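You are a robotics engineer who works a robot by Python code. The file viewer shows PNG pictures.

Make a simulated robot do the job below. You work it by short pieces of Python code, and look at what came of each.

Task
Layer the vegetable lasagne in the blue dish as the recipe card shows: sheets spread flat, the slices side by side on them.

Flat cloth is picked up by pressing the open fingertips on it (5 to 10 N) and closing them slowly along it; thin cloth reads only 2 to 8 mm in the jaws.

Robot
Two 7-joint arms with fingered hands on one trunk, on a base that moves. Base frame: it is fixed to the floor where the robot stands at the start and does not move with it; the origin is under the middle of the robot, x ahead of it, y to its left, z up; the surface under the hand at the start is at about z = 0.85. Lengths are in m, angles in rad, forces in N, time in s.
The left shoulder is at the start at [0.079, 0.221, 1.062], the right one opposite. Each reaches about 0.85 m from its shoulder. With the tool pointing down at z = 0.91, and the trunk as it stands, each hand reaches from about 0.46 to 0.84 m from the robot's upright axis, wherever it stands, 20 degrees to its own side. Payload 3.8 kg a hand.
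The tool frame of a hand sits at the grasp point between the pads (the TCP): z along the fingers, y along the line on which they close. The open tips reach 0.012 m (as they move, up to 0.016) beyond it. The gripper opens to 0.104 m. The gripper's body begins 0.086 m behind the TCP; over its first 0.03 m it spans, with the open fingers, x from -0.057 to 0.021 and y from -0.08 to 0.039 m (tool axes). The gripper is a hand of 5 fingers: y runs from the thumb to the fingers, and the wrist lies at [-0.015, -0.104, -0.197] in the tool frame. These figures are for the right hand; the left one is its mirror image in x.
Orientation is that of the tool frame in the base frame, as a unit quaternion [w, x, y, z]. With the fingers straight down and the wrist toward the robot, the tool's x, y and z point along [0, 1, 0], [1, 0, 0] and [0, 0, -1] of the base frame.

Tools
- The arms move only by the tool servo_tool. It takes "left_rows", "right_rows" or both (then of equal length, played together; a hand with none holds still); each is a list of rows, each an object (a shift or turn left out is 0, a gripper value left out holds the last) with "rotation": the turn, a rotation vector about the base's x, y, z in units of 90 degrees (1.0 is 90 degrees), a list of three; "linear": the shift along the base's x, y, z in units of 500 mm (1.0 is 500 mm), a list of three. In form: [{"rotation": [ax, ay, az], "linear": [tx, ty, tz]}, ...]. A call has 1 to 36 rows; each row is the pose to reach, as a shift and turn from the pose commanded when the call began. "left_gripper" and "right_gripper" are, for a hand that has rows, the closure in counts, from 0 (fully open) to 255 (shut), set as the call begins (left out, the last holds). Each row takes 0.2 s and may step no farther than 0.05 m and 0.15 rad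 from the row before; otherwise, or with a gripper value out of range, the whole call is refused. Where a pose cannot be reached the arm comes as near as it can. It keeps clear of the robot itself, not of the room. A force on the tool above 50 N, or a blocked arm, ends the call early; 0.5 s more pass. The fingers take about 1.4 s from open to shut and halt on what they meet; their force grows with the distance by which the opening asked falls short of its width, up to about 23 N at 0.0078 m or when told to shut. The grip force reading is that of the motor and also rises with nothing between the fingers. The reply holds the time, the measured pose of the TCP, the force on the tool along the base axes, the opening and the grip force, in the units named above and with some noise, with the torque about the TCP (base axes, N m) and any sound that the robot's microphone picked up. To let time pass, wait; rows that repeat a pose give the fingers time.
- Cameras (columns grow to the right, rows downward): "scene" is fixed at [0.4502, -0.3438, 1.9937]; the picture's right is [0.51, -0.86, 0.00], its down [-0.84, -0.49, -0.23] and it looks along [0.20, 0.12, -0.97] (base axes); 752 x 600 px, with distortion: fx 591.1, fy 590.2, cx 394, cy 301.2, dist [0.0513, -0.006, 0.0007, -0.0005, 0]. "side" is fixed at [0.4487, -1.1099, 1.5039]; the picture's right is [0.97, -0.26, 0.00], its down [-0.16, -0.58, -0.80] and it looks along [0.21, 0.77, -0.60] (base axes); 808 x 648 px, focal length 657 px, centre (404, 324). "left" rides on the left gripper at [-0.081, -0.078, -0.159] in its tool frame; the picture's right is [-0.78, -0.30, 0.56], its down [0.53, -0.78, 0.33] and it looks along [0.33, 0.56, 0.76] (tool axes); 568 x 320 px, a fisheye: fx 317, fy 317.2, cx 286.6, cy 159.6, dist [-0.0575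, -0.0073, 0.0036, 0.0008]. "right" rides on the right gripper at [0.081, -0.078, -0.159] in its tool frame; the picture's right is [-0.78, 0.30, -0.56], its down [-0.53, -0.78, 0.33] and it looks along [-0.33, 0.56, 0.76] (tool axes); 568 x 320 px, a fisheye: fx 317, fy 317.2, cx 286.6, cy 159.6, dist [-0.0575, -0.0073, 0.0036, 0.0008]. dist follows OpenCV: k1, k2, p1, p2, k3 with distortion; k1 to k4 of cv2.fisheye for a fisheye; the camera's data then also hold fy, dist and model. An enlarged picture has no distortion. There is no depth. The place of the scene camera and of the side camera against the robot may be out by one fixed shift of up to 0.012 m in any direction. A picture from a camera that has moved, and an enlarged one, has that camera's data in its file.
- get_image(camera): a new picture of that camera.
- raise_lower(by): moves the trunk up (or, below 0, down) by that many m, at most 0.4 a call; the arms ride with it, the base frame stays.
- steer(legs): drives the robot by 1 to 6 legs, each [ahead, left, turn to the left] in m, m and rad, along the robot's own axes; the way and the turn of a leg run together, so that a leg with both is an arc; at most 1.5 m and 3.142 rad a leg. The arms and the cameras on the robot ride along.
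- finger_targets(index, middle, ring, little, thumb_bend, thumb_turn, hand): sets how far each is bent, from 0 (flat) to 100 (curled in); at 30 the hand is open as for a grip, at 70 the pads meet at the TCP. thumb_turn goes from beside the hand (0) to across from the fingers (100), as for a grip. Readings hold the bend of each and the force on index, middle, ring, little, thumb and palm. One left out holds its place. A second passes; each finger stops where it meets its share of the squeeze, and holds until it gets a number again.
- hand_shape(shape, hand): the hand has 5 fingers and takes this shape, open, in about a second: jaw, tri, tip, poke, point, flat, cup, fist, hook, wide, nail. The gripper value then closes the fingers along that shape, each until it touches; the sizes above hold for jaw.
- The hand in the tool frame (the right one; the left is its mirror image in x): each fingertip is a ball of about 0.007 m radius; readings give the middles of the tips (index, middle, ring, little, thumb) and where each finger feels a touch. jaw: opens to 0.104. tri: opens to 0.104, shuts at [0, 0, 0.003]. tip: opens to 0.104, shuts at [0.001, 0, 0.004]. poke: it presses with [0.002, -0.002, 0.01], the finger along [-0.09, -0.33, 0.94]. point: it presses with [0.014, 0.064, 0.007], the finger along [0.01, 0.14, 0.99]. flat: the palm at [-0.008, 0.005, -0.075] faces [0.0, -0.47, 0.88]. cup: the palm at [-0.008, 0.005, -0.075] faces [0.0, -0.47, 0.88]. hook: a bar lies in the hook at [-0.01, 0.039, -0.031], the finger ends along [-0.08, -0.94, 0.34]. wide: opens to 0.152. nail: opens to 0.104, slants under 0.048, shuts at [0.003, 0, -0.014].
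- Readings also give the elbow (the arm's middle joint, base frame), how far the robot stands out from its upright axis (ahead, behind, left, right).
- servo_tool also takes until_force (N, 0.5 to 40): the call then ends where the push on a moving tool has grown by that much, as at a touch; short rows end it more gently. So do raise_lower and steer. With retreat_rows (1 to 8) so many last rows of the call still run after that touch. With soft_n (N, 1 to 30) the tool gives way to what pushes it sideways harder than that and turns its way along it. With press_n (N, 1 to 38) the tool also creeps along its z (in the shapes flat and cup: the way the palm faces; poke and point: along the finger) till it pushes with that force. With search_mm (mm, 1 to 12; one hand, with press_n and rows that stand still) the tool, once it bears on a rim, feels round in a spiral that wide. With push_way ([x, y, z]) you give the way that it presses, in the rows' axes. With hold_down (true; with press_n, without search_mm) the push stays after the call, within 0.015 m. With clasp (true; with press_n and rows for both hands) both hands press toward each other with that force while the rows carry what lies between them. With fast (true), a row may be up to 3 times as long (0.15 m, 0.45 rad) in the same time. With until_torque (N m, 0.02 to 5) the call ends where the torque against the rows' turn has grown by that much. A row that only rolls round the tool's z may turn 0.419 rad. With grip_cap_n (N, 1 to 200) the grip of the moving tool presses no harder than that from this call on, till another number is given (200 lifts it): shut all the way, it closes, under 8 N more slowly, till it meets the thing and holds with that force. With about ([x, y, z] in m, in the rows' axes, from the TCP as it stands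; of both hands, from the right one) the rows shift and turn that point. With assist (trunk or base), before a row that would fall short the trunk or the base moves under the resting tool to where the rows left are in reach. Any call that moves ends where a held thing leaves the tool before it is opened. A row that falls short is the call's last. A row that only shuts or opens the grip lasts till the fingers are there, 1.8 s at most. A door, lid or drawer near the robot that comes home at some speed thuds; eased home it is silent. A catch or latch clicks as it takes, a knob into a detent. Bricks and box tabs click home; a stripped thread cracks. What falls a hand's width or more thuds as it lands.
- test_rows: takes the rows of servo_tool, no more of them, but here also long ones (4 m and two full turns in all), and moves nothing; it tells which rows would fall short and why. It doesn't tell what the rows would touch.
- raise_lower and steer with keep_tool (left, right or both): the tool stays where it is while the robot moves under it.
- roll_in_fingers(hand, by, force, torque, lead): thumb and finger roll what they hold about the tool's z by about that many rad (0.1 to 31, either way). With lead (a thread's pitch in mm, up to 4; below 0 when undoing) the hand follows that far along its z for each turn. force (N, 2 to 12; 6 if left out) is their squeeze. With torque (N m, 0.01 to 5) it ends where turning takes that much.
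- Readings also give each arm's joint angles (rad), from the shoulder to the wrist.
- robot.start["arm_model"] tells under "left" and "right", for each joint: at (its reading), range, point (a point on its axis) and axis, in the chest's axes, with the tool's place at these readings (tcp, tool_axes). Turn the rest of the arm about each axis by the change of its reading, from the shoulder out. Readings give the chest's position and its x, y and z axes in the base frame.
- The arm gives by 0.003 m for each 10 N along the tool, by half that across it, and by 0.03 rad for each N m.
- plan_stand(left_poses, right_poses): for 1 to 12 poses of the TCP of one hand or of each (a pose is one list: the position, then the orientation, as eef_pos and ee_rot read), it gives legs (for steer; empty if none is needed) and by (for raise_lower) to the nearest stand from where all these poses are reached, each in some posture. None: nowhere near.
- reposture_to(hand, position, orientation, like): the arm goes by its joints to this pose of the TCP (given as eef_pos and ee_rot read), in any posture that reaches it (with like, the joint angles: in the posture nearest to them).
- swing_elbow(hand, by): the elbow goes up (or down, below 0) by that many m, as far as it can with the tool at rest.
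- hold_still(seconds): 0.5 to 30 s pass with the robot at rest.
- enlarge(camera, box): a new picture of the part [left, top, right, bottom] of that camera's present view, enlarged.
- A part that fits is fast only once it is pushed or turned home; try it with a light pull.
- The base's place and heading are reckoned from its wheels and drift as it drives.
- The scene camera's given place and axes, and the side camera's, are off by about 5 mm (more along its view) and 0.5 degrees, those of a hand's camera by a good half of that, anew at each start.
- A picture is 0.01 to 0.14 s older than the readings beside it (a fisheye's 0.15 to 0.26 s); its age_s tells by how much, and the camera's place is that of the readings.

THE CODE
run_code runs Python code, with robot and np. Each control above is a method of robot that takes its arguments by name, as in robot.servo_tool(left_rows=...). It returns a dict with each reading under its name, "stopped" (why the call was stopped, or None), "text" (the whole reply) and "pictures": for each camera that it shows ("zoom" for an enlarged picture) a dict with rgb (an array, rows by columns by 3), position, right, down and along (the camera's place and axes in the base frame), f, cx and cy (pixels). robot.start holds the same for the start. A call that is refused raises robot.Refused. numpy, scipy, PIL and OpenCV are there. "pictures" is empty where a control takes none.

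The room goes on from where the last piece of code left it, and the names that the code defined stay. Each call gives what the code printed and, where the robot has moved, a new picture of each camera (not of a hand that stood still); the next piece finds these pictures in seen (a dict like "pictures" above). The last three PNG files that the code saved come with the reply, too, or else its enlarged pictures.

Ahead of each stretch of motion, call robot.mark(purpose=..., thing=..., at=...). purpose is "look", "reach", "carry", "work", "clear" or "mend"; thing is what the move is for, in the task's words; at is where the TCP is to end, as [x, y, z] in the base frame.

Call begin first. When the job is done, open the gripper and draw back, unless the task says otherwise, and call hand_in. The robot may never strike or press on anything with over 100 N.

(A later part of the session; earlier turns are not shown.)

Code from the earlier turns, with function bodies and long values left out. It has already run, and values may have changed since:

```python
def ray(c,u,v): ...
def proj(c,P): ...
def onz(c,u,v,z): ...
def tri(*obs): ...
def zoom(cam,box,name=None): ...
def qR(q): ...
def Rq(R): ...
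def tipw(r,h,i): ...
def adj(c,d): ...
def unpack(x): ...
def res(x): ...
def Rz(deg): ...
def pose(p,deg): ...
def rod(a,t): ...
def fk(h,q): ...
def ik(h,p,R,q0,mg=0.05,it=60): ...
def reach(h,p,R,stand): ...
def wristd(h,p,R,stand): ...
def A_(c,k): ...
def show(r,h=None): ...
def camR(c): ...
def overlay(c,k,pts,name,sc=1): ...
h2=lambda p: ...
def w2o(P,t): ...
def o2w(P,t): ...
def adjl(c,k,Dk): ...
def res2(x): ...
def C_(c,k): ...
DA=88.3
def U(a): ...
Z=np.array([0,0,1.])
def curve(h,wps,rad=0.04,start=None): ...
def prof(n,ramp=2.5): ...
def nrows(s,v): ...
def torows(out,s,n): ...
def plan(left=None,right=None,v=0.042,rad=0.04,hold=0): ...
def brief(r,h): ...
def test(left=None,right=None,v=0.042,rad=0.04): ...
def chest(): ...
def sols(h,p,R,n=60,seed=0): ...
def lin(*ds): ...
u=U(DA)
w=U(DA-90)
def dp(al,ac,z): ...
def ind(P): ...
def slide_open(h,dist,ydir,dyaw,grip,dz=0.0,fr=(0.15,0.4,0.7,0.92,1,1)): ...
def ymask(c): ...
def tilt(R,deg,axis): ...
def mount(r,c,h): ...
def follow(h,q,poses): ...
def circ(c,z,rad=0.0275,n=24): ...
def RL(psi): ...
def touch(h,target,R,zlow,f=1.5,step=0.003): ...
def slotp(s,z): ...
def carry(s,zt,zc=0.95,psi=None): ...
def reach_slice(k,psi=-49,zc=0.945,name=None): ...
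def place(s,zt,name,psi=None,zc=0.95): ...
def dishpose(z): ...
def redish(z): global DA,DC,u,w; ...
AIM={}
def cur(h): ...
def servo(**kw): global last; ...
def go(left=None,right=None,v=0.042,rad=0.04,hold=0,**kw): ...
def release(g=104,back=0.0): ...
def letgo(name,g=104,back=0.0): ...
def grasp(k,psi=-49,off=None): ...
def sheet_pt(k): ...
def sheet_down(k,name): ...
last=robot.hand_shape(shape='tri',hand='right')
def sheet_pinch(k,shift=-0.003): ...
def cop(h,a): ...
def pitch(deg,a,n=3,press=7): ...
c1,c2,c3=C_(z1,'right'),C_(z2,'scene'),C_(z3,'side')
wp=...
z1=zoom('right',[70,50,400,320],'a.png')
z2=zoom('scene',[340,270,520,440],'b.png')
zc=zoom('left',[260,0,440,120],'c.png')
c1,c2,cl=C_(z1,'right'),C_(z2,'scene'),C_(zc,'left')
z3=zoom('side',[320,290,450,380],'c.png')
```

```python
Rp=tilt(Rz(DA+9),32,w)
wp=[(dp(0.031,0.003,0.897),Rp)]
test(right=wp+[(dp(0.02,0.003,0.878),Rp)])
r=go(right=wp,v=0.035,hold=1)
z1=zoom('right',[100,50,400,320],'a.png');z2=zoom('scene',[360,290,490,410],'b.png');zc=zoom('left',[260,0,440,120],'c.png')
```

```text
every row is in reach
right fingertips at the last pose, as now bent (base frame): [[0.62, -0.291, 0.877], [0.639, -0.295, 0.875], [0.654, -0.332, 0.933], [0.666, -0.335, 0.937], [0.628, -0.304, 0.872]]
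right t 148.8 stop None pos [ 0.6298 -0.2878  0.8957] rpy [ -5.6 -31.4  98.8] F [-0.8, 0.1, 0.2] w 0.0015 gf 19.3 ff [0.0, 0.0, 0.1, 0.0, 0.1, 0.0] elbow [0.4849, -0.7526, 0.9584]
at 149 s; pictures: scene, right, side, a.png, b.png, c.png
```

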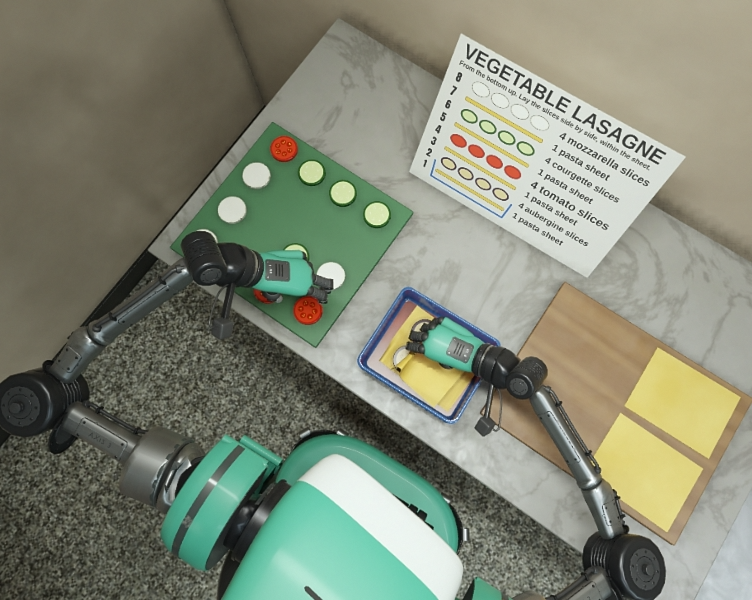

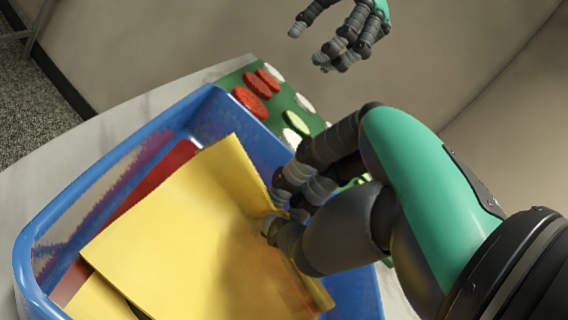

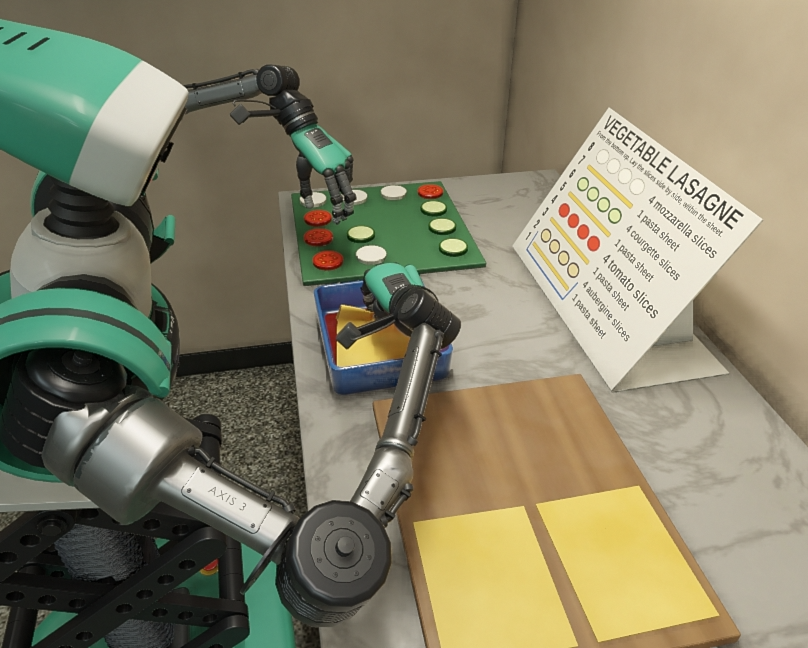

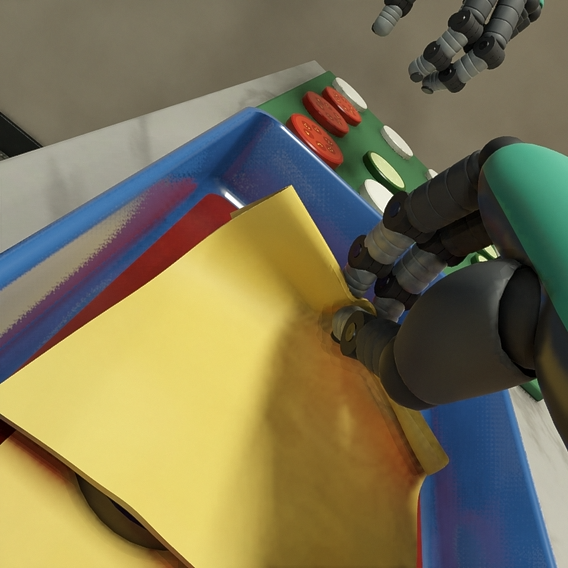

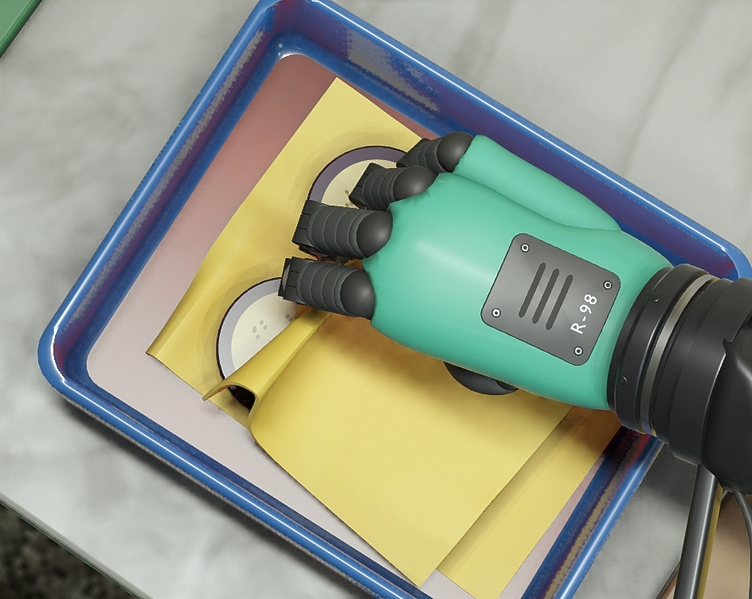

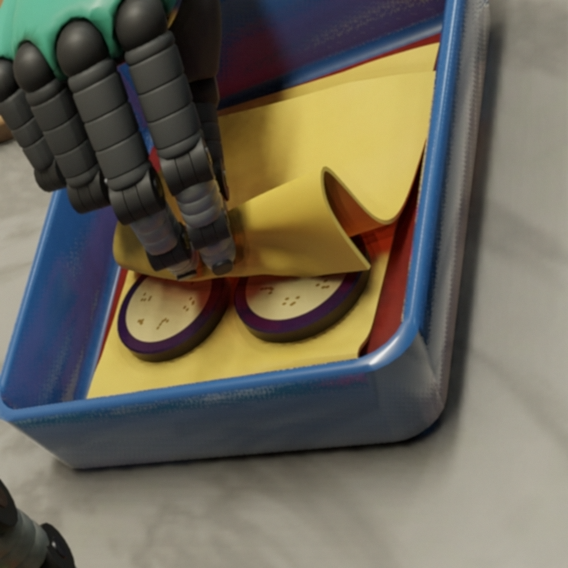

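```python
Rq2=tilt(Rz(DA+9),24,w)
r=go(right=[(dp(0.022,0.003,0.885),Rq2)],v=0.018)
r=touch('right',dp(0.020,0.003,0),Rq2,0.874,f=1.5,step=0.003)
z1=zoom('right',[70,50,400,320],'a.png');z2=zoom('scene',[360,290,490,410],'b.png');zc=zoom('left',[260,0,440,120],'c.png')
```

```text
right t 150.0 stop None pos [ 0.63   -0.2954  0.8843] rpy [ -4.1 -23.9  98.3] F [0.8, 0.6, 0.7] w 0.0015 gf 19.9 ff [0.0, 0.0, 0.0, 0.0, 0.0, 0.2] elbow [0.4902, -0.7506, 0.9757]
right t 151.2 stop stopped in row 3 (right hand): the force on the tool changed by as much as was asked; the commanded pose now lies on the row's line, as far along as the tool got pos [ 0.6304 -0.2972  0.8826] rpy [ -4.1 -23.9  98.3] F [0.3, -0.3, 1.9] w 0.0015 gf 19.6 ff [0.1, 0.0, 0.0, 0.1, 0.1, 0.0] elbow [0.489, -0.7527, 0.9778]
at 151 s; pictures: scene, right, side, a.png, b.png, c.png
```

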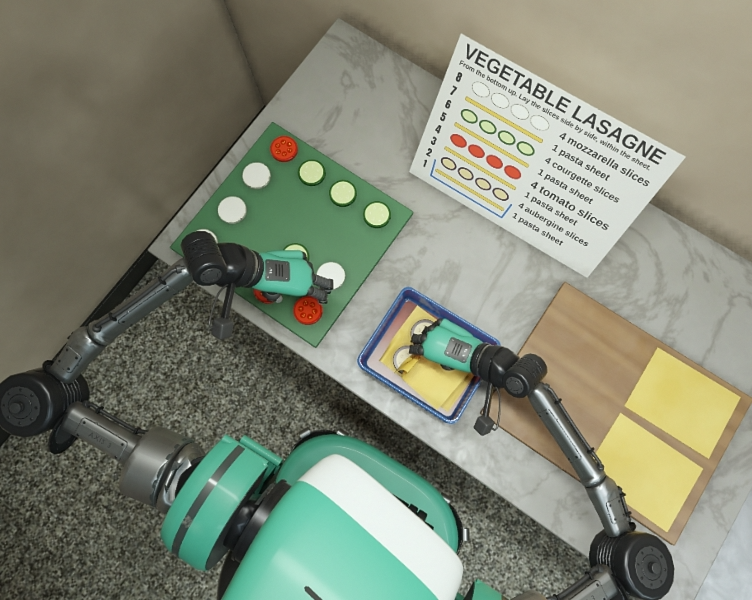

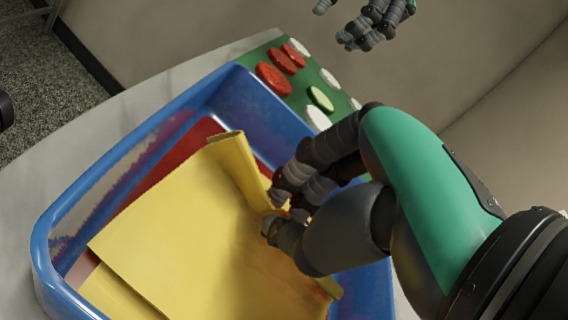

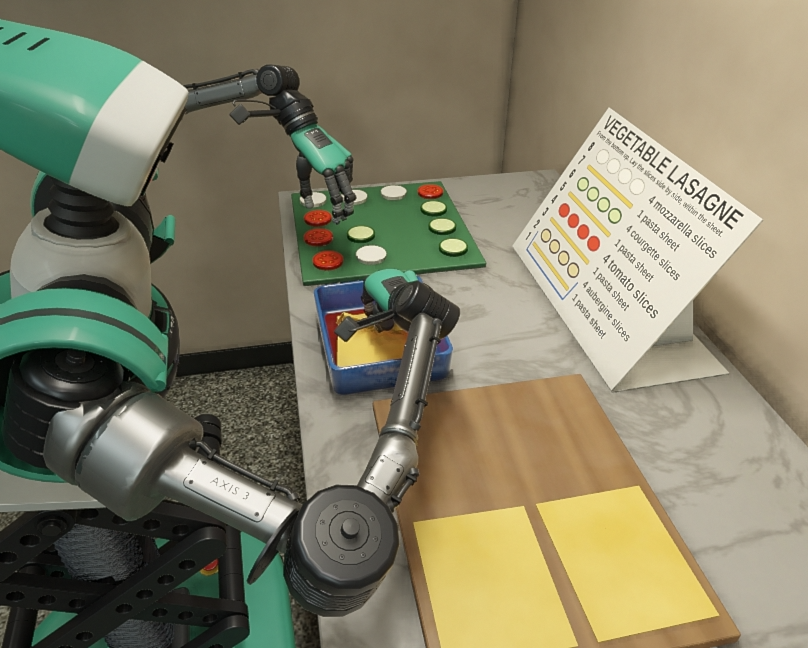

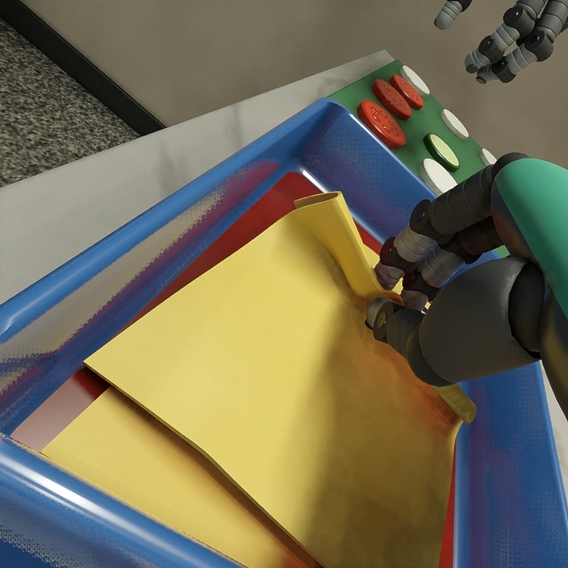

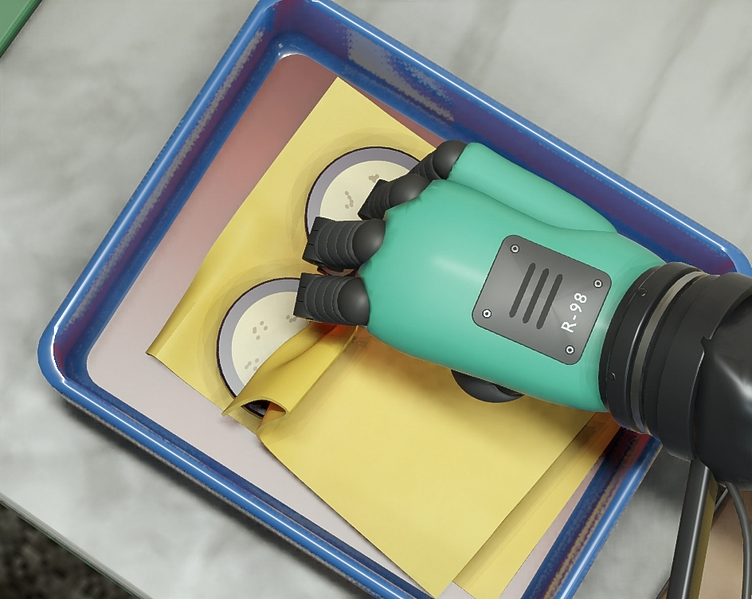

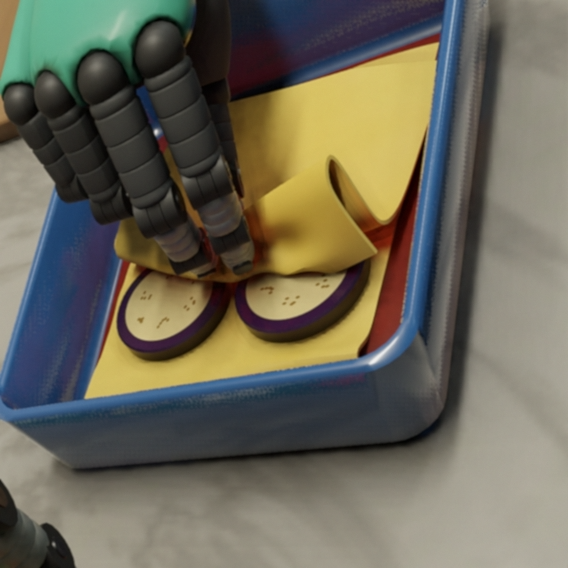

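```python
c1,c2,cl=C_(z1,'right'),C_(z2,'scene'),C_(zc,'left')
print('corner',ind(tri((c1,84,361),(c2,436,598))[0]))
for zz in(0.866,0.870):print(zz,ind(onz(c1,84,361,zz)),ind(onz(c1,205,449,zz)),ind(onz(c1,325,562,zz)),ind(onz(c2,578,413,zz)))
print('under',ind(onz(c1,42,450,0.859)),'short corner',ind(tri((cl,377,251),(c2,222,413))[0]))
print([ind(tipw(last,'right',i)) for i in(0,1,4)])
```

```text
corner [-0.0649 -0.0772  0.8645]
0.866 [-0.0657 -0.077   0.866 ] [-0.0685 -0.0365  0.866 ] [-0.0774  0.0121  0.866 ] [-0.0748  0.0103  0.866 ]
0.87 [-0.0676 -0.0766  0.87  ] [-0.0704 -0.0374  0.87  ] [-0.079   0.0096  0.87  ] [-0.0747  0.0096  0.87  ]
under [-0.0837 -0.0692  0.859 ] short corner [ 0.0383 -0.0642  0.8794]
[array([ 0.028 , -0.0064,  0.8824]), array([0.0229, 0.0127, 0.8802]), array([0.0132, 0.0016, 0.8774])]
at 151 s; pictures: none, as the robot has not moved
```

```python
Rl=tilt(Rz(DA+8),2.0,w)
r=go(right=[(dp(0.012,0.004,0.885),Rl)],v=0.03)
r=touch('right',dp(0.012,0.004,0),Rl,0.874,f=2,step=0.003);print(r['right_wrist_torque'],r['right_fingertips'],r['right_bend'])
z1=zoom('right',[70,50,400,320],'a.png');z2=zoom('scene',[360,290,490,410],'b.png');zc=zoom('left',[260,0,440,120],'c.png')
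```

```text
right t 153.0 stop None pos [ 0.6304 -0.3055  0.8831] rpy [-0.3 -1.9 97. ] F [-0.6, 0.3, 0.0] w 0.0015 gf 19.4 ff [0.0, 0.1, 0.0, 0.0, 0.0, 0.0] elbow [0.5282, -0.7122, 1.0286]
right t 154.3 stop stopped in row 4 (right hand): the force on the tool changed by as much as was asked; the commanded pose now lies on the row's line, as far along as the tool got pos [ 0.6316 -0.3064  0.8802] rpy [-0.3 -1.9 97. ] F [-0.1, -0.2, 1.4] w 0.0015 gf 20.2 ff [0.0, 0.1, 0.1, 0.0, 0.0, 0.1] elbow [0.525, -0.7117, 1.0284]
[0.04, -0.01, 0.01] [[0.0087, 0.0075, 0.0029], [-0.0092, -0.0029, 0.0028], [-0.0246, -0.0033, -0.0649], [-0.0369, -0.0058, -0.0697], [0.0031, -0.0091, 0.0014]] [70.0, 72.0, 100.0, 100.0, 66.0, 100.0]
at 154 s; pictures: scene, right, side, a.png, b.png, c.png
```

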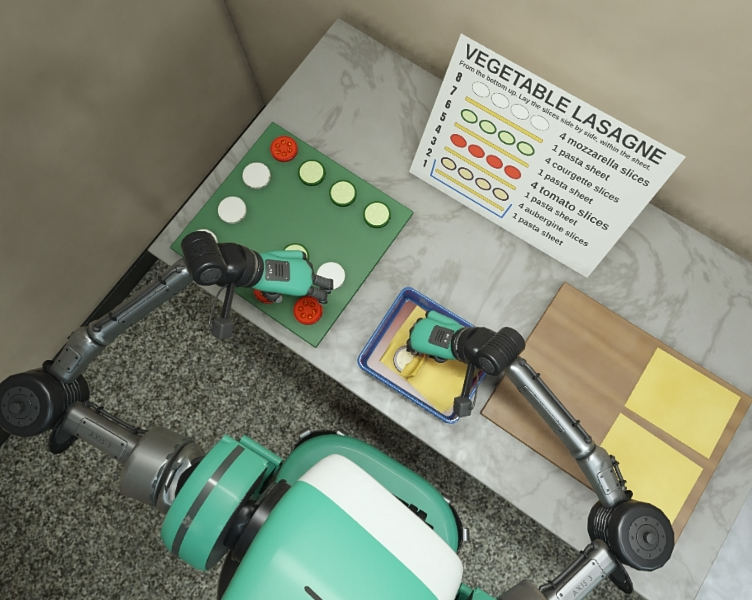

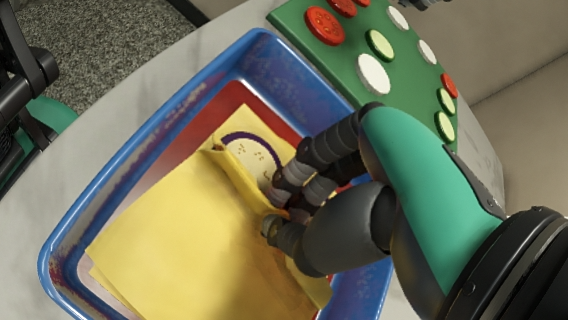

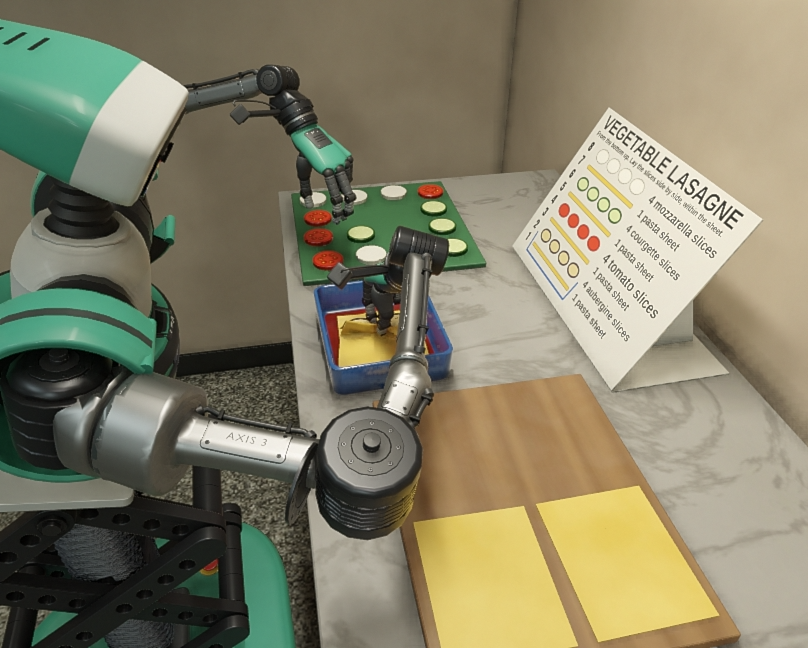

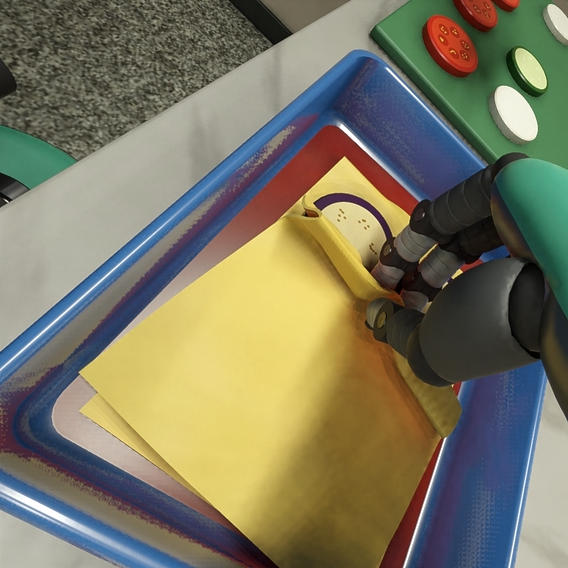

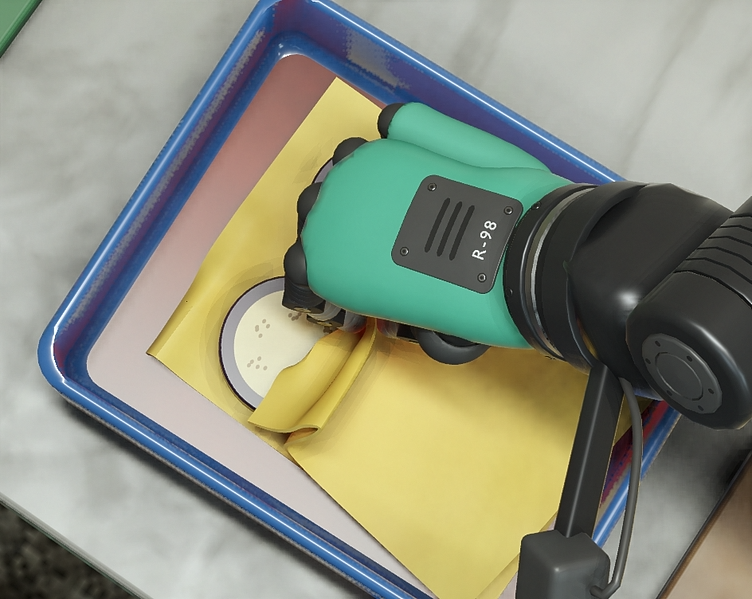

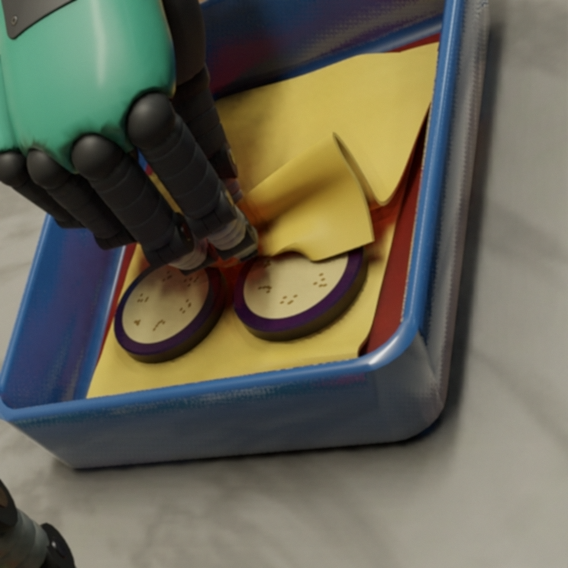

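```python
robot.mark(purpose='work',thing='spreading the second pasta sheet flat',at=[float(x) for x in cur('right')[0]])
def fingers(**kw):
    global last
    r=robot.finger_targets(hand='right',**kw);last=r;brief(r,'right');print(r['right_fingertips'],r['right_wrist_torque'],r['right_bend']);return r
r=fingers(index=36,middle=36)
z1=zoom('right',[70,50,400,320],'a.png');z2=zoom('scene',[360,290,490,410],'b.png');zc=zoom('left',[260,0,440,120],'c.png')
```

```text
right t 155.5 stop None pos [ 0.6312 -0.305   0.8791] rpy [-0.3 -1.9 97. ] F [-0.7, 0.8, 0.6] w 0.0197 gf 1.0 ff [0.0, 0.7, 0.0, 0.0, 0.0, 0.0] elbow [0.5239, -0.7103, 1.0257]
[[0.0047, 0.045, 0.0062], [-0.0114, 0.0237, 0.0068], [-0.0246, -0.0033, -0.0649], [-0.0369, -0.0058, -0.0697], [0.0026, 0.0128, -0.0089]] [0.04, 0.02, 0.01] [39.0, 56.0, 100.0, 100.0, 79.0, 100.0]
at 156 s; pictures: scene, right, side, a.png, b.png, c.png
```

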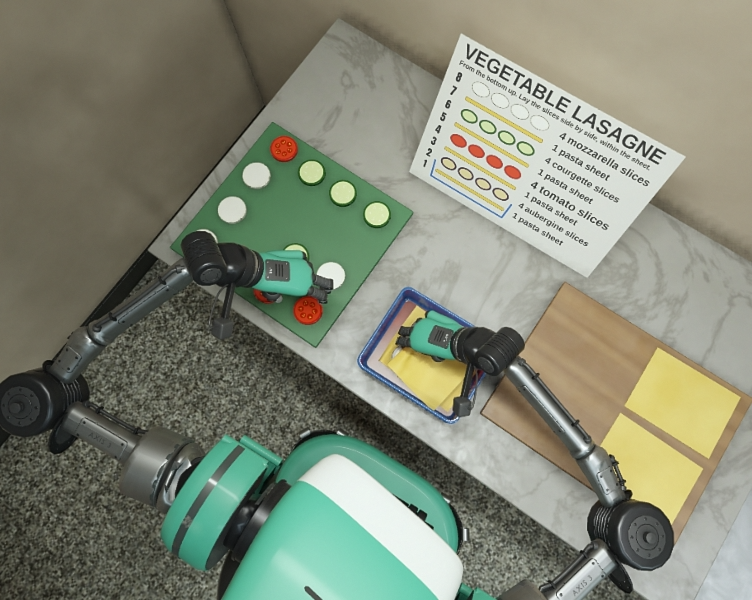

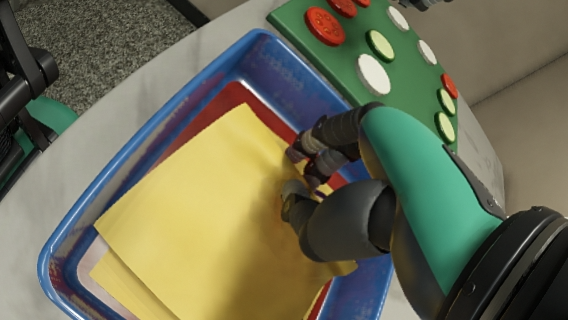

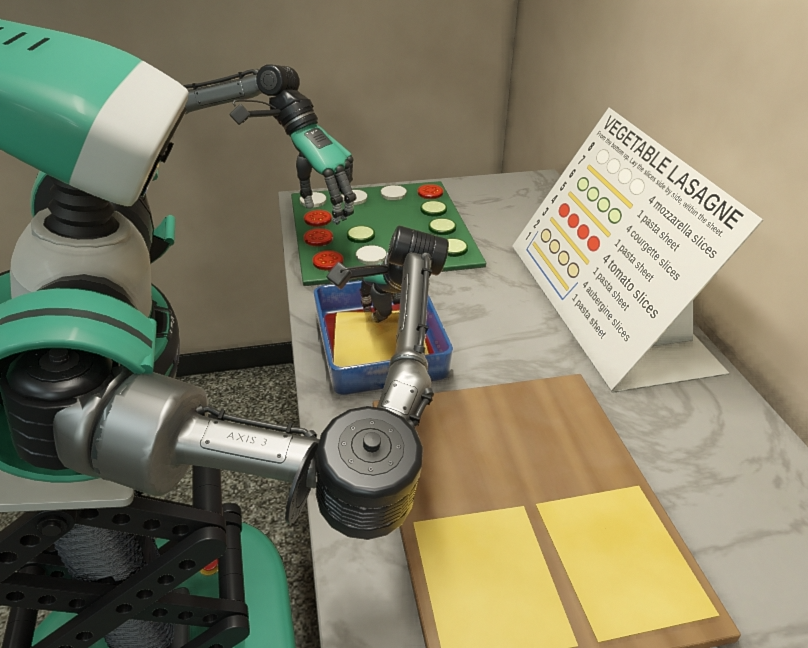

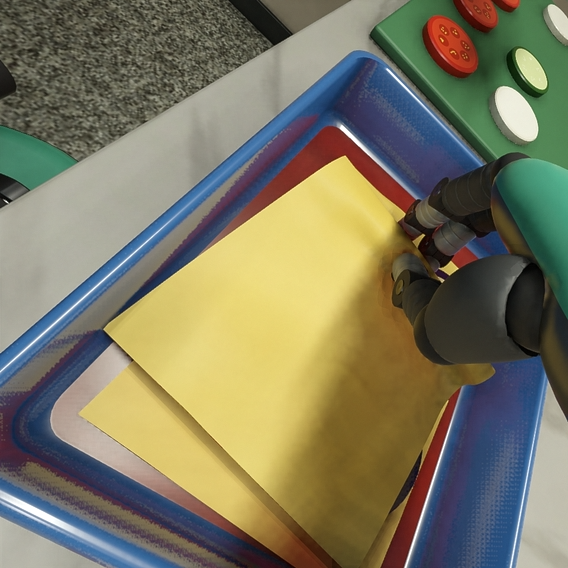

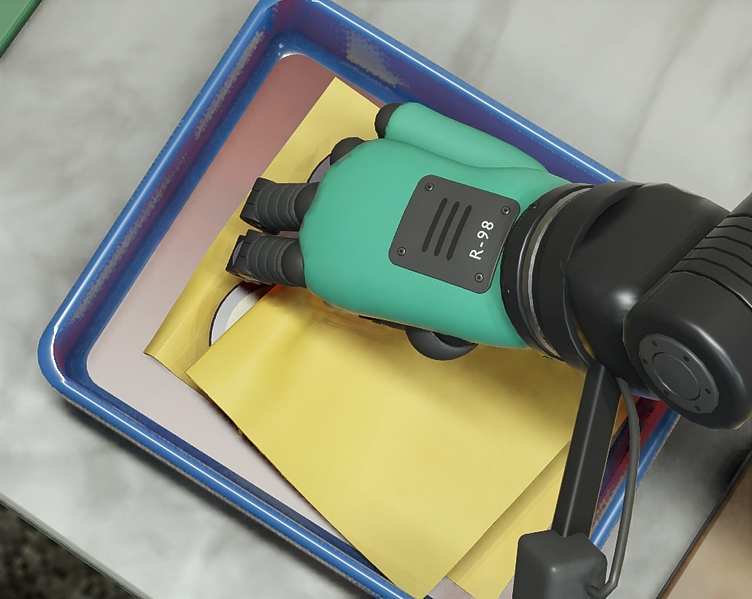

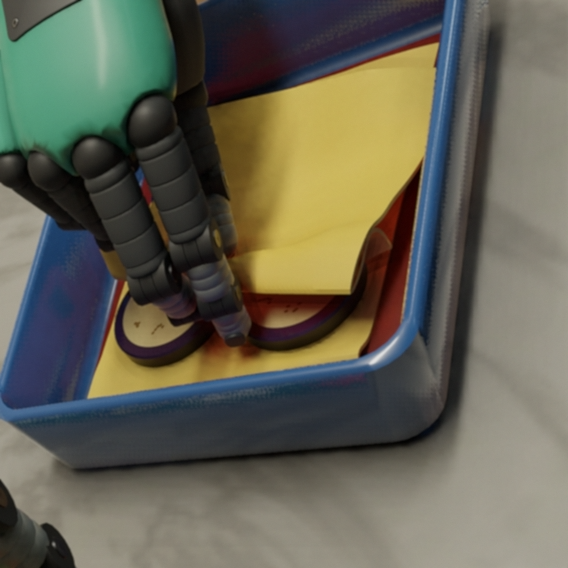

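```python
c1,c2,cl=C_(z1,'right'),C_(z2,'scene'),C_(zc,'left')
print('near right',ind(tri((c1,104,329),(c2,418,598))[0]),ind(onz(c1,104,329,0.868)),'far right',ind(onz(c1,358,567,0.868)))
print('near left',ind(tri((c1,346,156),(c2,187,373),(cl,352,294))[0]),'far top',ind(onz(c1,494,372,0.89)))
print([ind(tipw(last,'right',i)) for i in(0,1,4)])
za=zoom('right',[200,80,380,300],'a.png');zb=zoom('left',[295,35,400,100],'b.png');z3=zoom('side',[320,285,450,380],'c.png')
```

```text
near right [-0.0596 -0.0816  0.868 ] [-0.06  -0.082  0.868] far right [-0.0813  0.0468  0.868 ]
near left [ 0.0585 -0.0584  0.8839] far top [0.0134 0.0676 0.89  ]
[array([ 0.0575, -0.0069,  0.8744]), array([0.0388, 0.0121, 0.8732]), array([ 0.0255, -0.0002,  0.8884])]
at 156 s; pictures: a.png, b.png, c.png
```

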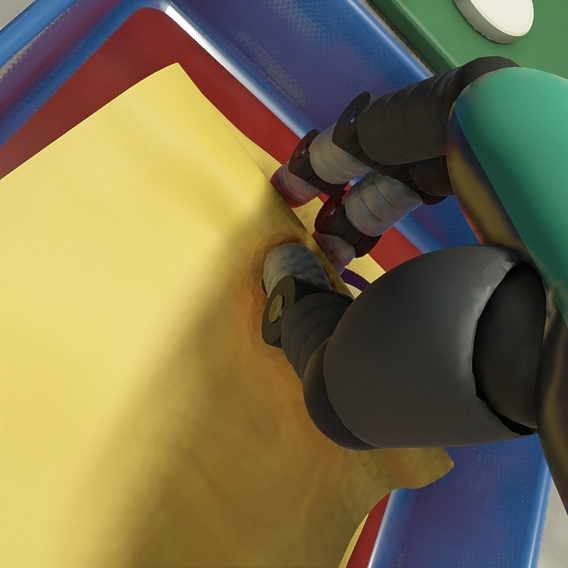

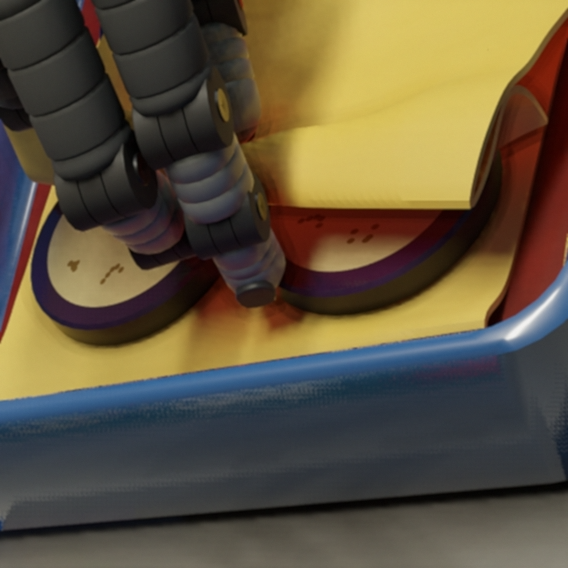

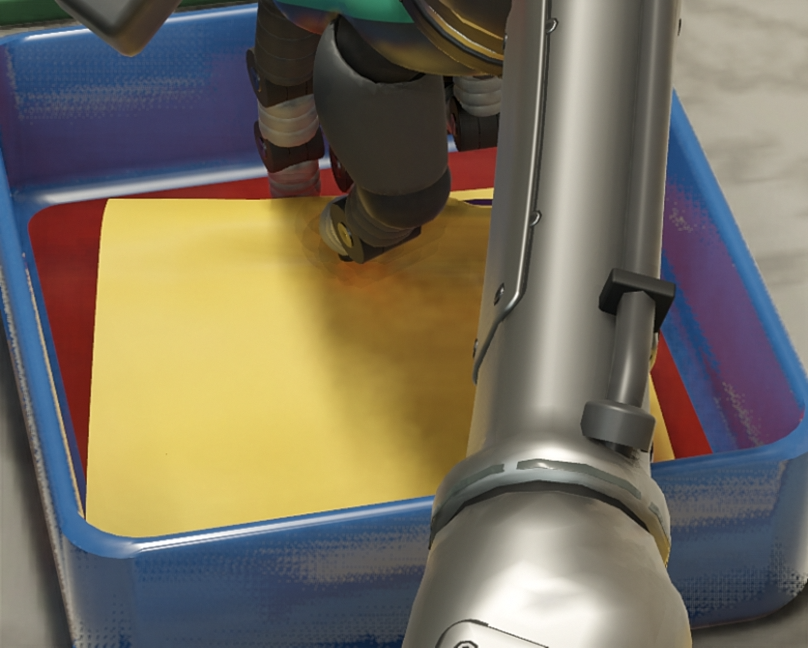

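```python
robot.mark(purpose='mend',thing='the left end of the second pasta sheet, folded under',at=[float(x) for x in cur('right')[0]])
r=fingers(index=58,middle=60,thumb_bend=58)
print([ind(tipw(last,'right',i)) for i in(0,1,4)])
za=zoom('right',[130,60,400,320],'a.png');zb=zoom('left',[280,20,410,105],'b.png');z2=zoom('scene',[360,290,490,410],'c.png')
```

```text
right t 156.8 stop None pos [ 0.6312 -0.305   0.879 ] rpy [-0.3 -1.9 97. ] F [-0.3, 0.6, 0.5] w 0.0342 gf 0.1 ff [0.1, 0.1, 0.0, 0.0, 0.1, 0.0] elbow [0.5239, -0.7103, 1.0257]
[[0.0057, 0.0247, 0.0041], [-0.0117, 0.0197, 0.0037], [-0.0246, -0.0033, -0.0649], [-0.0369, -0.0058, -0.0697], [-0.0026, -0.0237, 0.0038]] [-0.01, 0.05, -0.04] [56.0, 60.0, 100.0, 100.0, 57.0, 100.0]
[array([ 0.0372, -0.0049,  0.8757]), array([0.0348, 0.013 , 0.876 ]), array([-0.0094,  0.0103,  0.8744])]
at 157 s; pictures: scene, right, side, a.png, b.png, c.png
```

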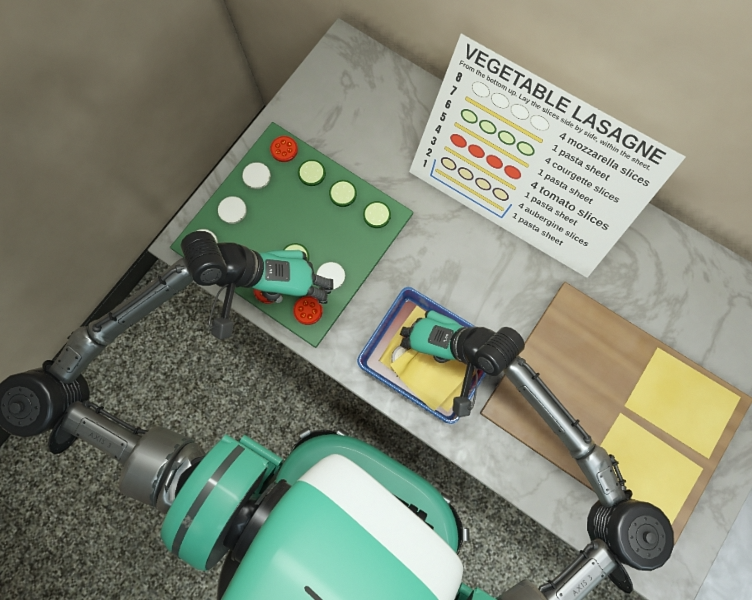

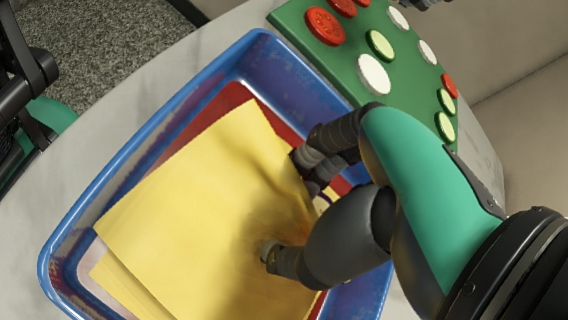

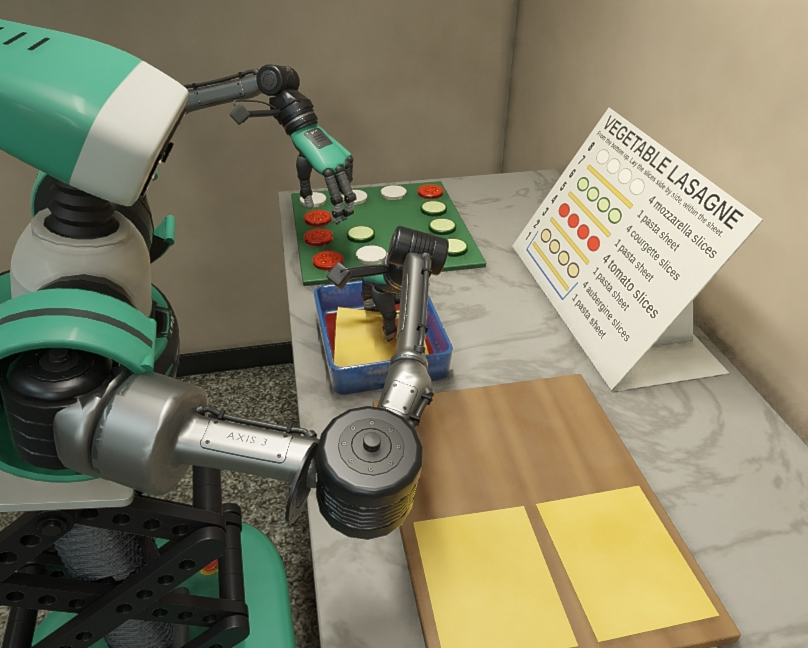

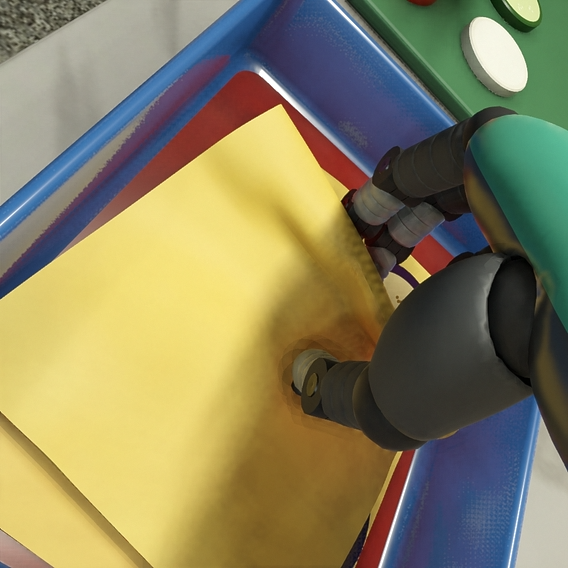

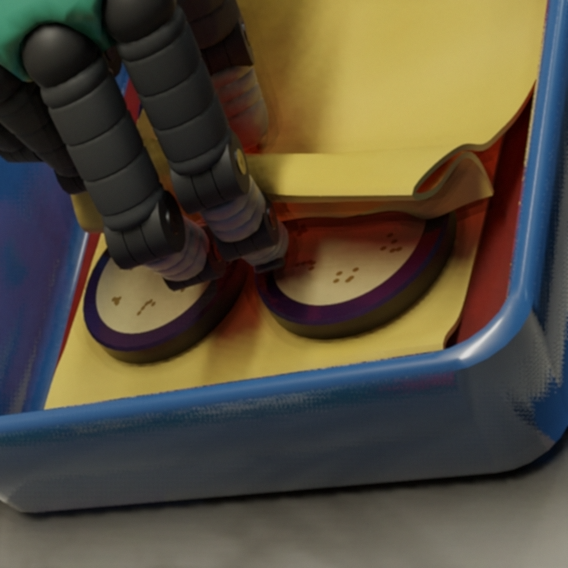

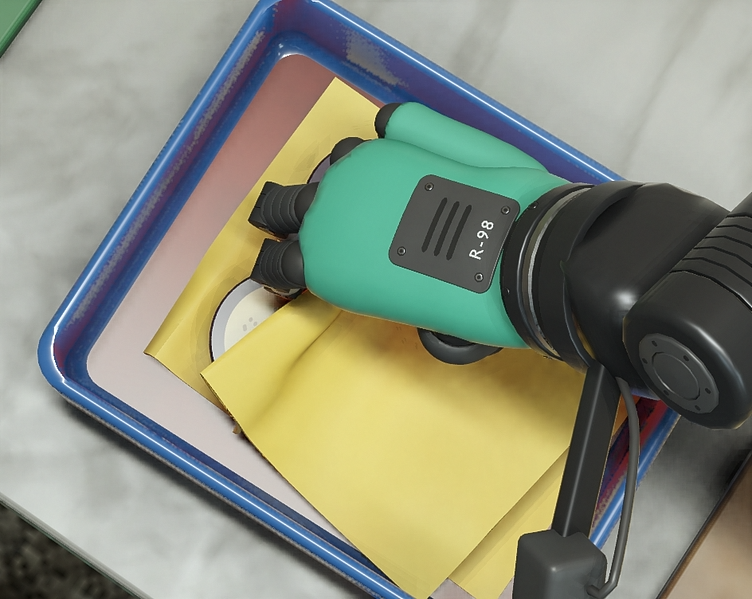

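```python
r=servo(right_rows=lin(u*0.002+Z*0.0005,u*0.003+Z*0.001,u*0.003+Z*0.002,u*0.003+Z*0.003,u*0.003+Z*0.003),right_gripper=255,grip_cap_n=14);print(r['right_fingertips'])
print([ind(tipw(last,'right',i)) for i in(0,1,4)])
za=zoom('right',[130,60,400,320],'a.png');zb=zoom('left',[280,20,410,105],'b.png');z2=zoom('scene',[360,290,490,410],'c.png')
```

```text
right t 158.3 stop None pos [ 0.6314 -0.3042  0.8841] rpy [-0.3 -1.9 97. ] F [0.1, 0.2, 0.4] w 0.0001 gf 4.6 ff [0.1, 0.1, 0.0, 0.0, 0.0, 0.0] elbow [0.5287, -0.7101, 1.0284]
[[0.009, 0.0044, 0.0034], [-0.0082, 0.0034, 0.0048], [-0.0248, -0.0065, -0.056], [-0.0367, -0.0093, -0.0615], [-0.0011, -0.0122, 0.0038]]
[array([ 0.0175, -0.0051,  0.8808]), array([0.019 , 0.0121, 0.8795]), array([0.0025, 0.0073, 0.8799])]
at 159 s; pictures: scene, right, side, a.png, b.png, c.png
```

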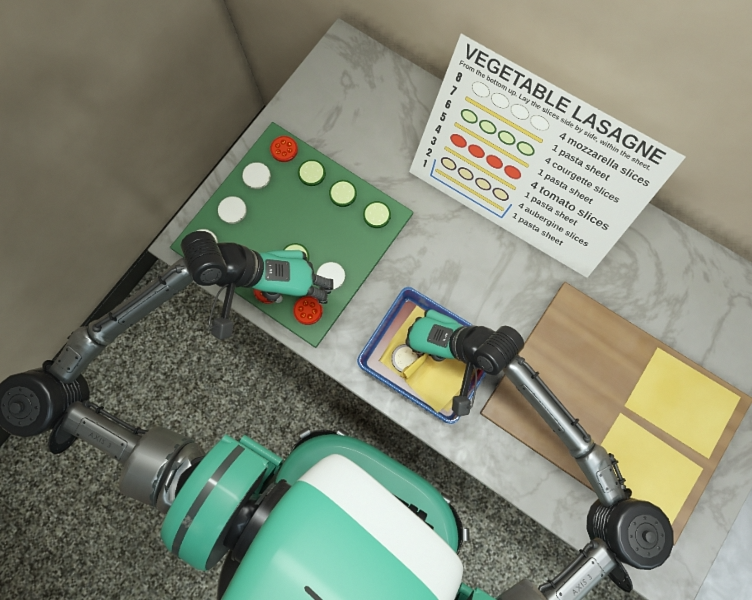

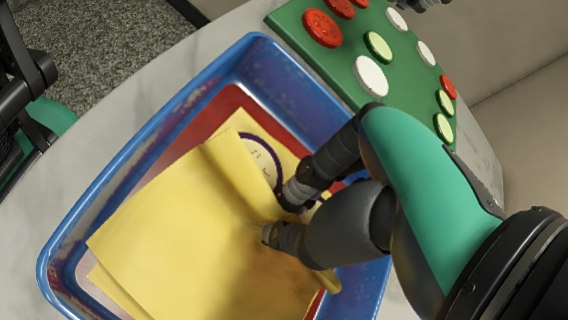

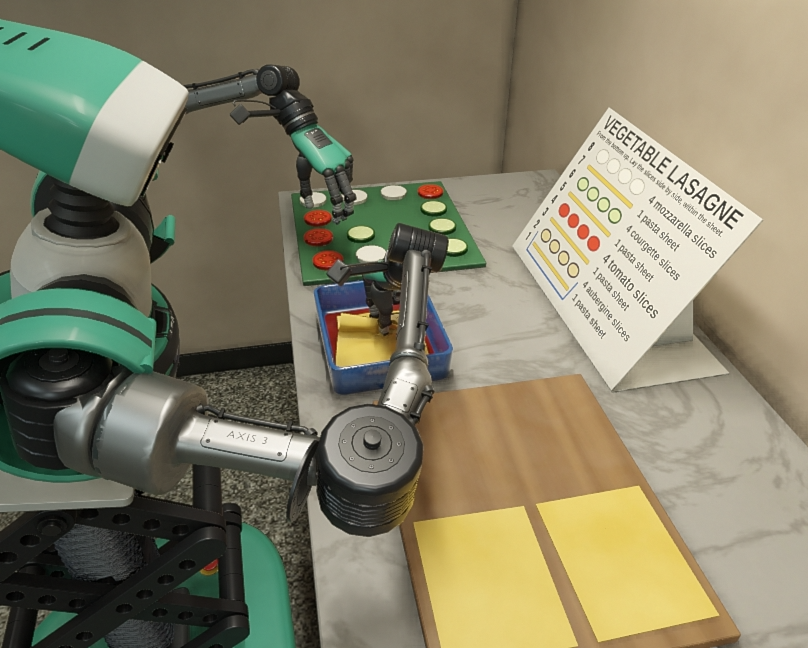

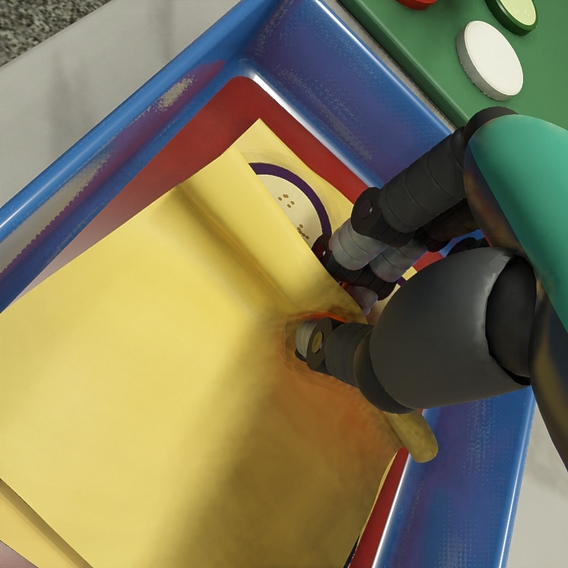

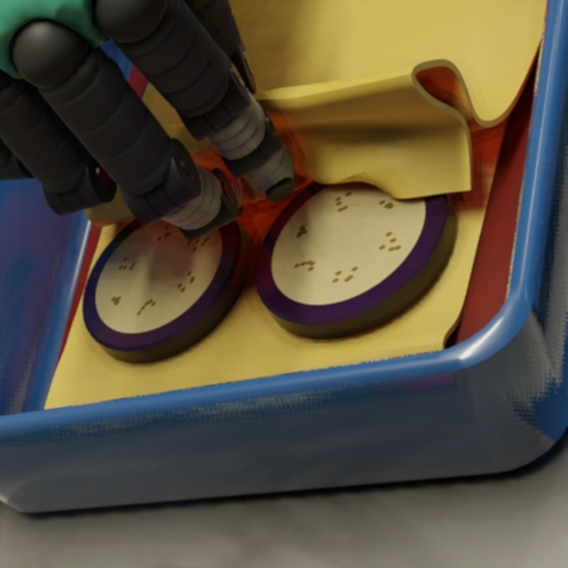

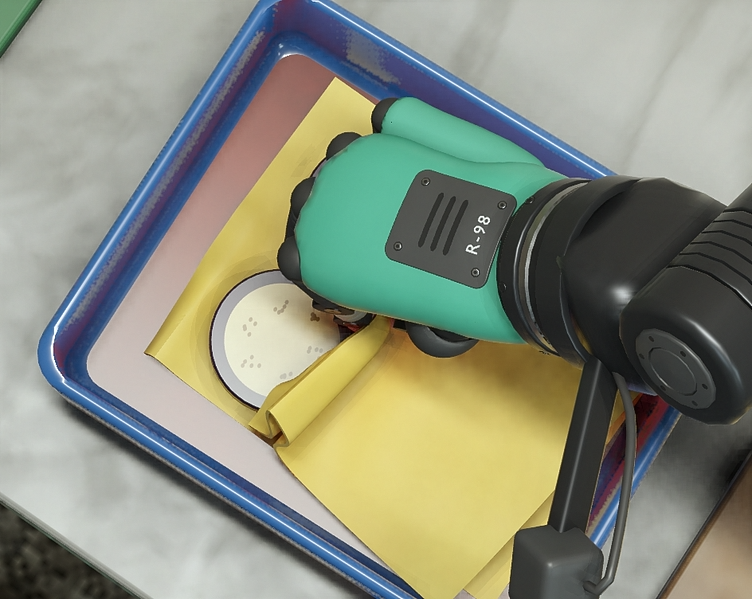

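```python
robot.mark(purpose='mend',thing='the second pasta sheet, laid askew',at=[float(x) for x in dp(-0.142,0.002,0.992)])
r=servo(right_rows=lin(Z*0.001,Z*0.005,Z*0.012),right_gripper=255,grip_cap_n=20);print(r['right_fingertips'])
wp=[(dp(-0.015,0.002,0.95),Rz(DA+12)),(dp(-0.055,0.002,1.04),Rz(DA+18)),(dp(-0.142,0.002,1.04),Rz(DA+20)),(dp(-0.142,0.002,0.995),Rz(DA+20))]
test(right=wp+[(dp(-0.05,0,0.94),Rz(DA+20)),(dp(0.03,0,0.895),tilt(Rz(DA+18),30,w))])
r=go(right=wp,v=0.028,rad=0.022,hold=1)
z1=zoom('right',[100,60,400,320],'a.png');z2=zoom('scene',[350,280,560,450],'b.png');z3=zoom('side',[310,270,500,430],'c.png')
```

```text
right t 160.1 stop None pos [ 0.6307 -0.3041  0.8948] rpy [-0.3 -1.9 97. ] F [-0.1, 0.6, -0.4] w 0.0001 gf 20.0 ff [0.0, 0.1, 0.0, 0.1, 0.1, 0.0] elbow [0.5278, -0.7112, 1.0334]
[[0.0103, -0.0015, 0.0018], [-0.0093, 0.0008, 0.005], [-0.0248, -0.0048, -0.0656], [-0.0373, -0.0059, -0.0702], [-0.0008, -0.0125, 0.0041]]
every row is in reach
right fingertips at the last pose, as now bent (base frame): [[0.618, -0.291, 0.891], [0.635, -0.282, 0.893], [0.652, -0.319, 0.954], [0.663, -0.319, 0.96], [0.631, -0.295, 0.886]]
right t 163.2 stop None pos [ 0.6257 -0.4598  0.9965] rpy [  0.2  -0.  108.2] F [-0.2, -0.3, 0.2] w 0.0001 gf 20.2 ff [0.1, 0.0, 0.1, 0.0, 0.0, 0.0] elbow [0.4788, -0.7878, 1.0669]
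at 164 s; pictures: scene, right, side, a.png, b.png, c.png
```

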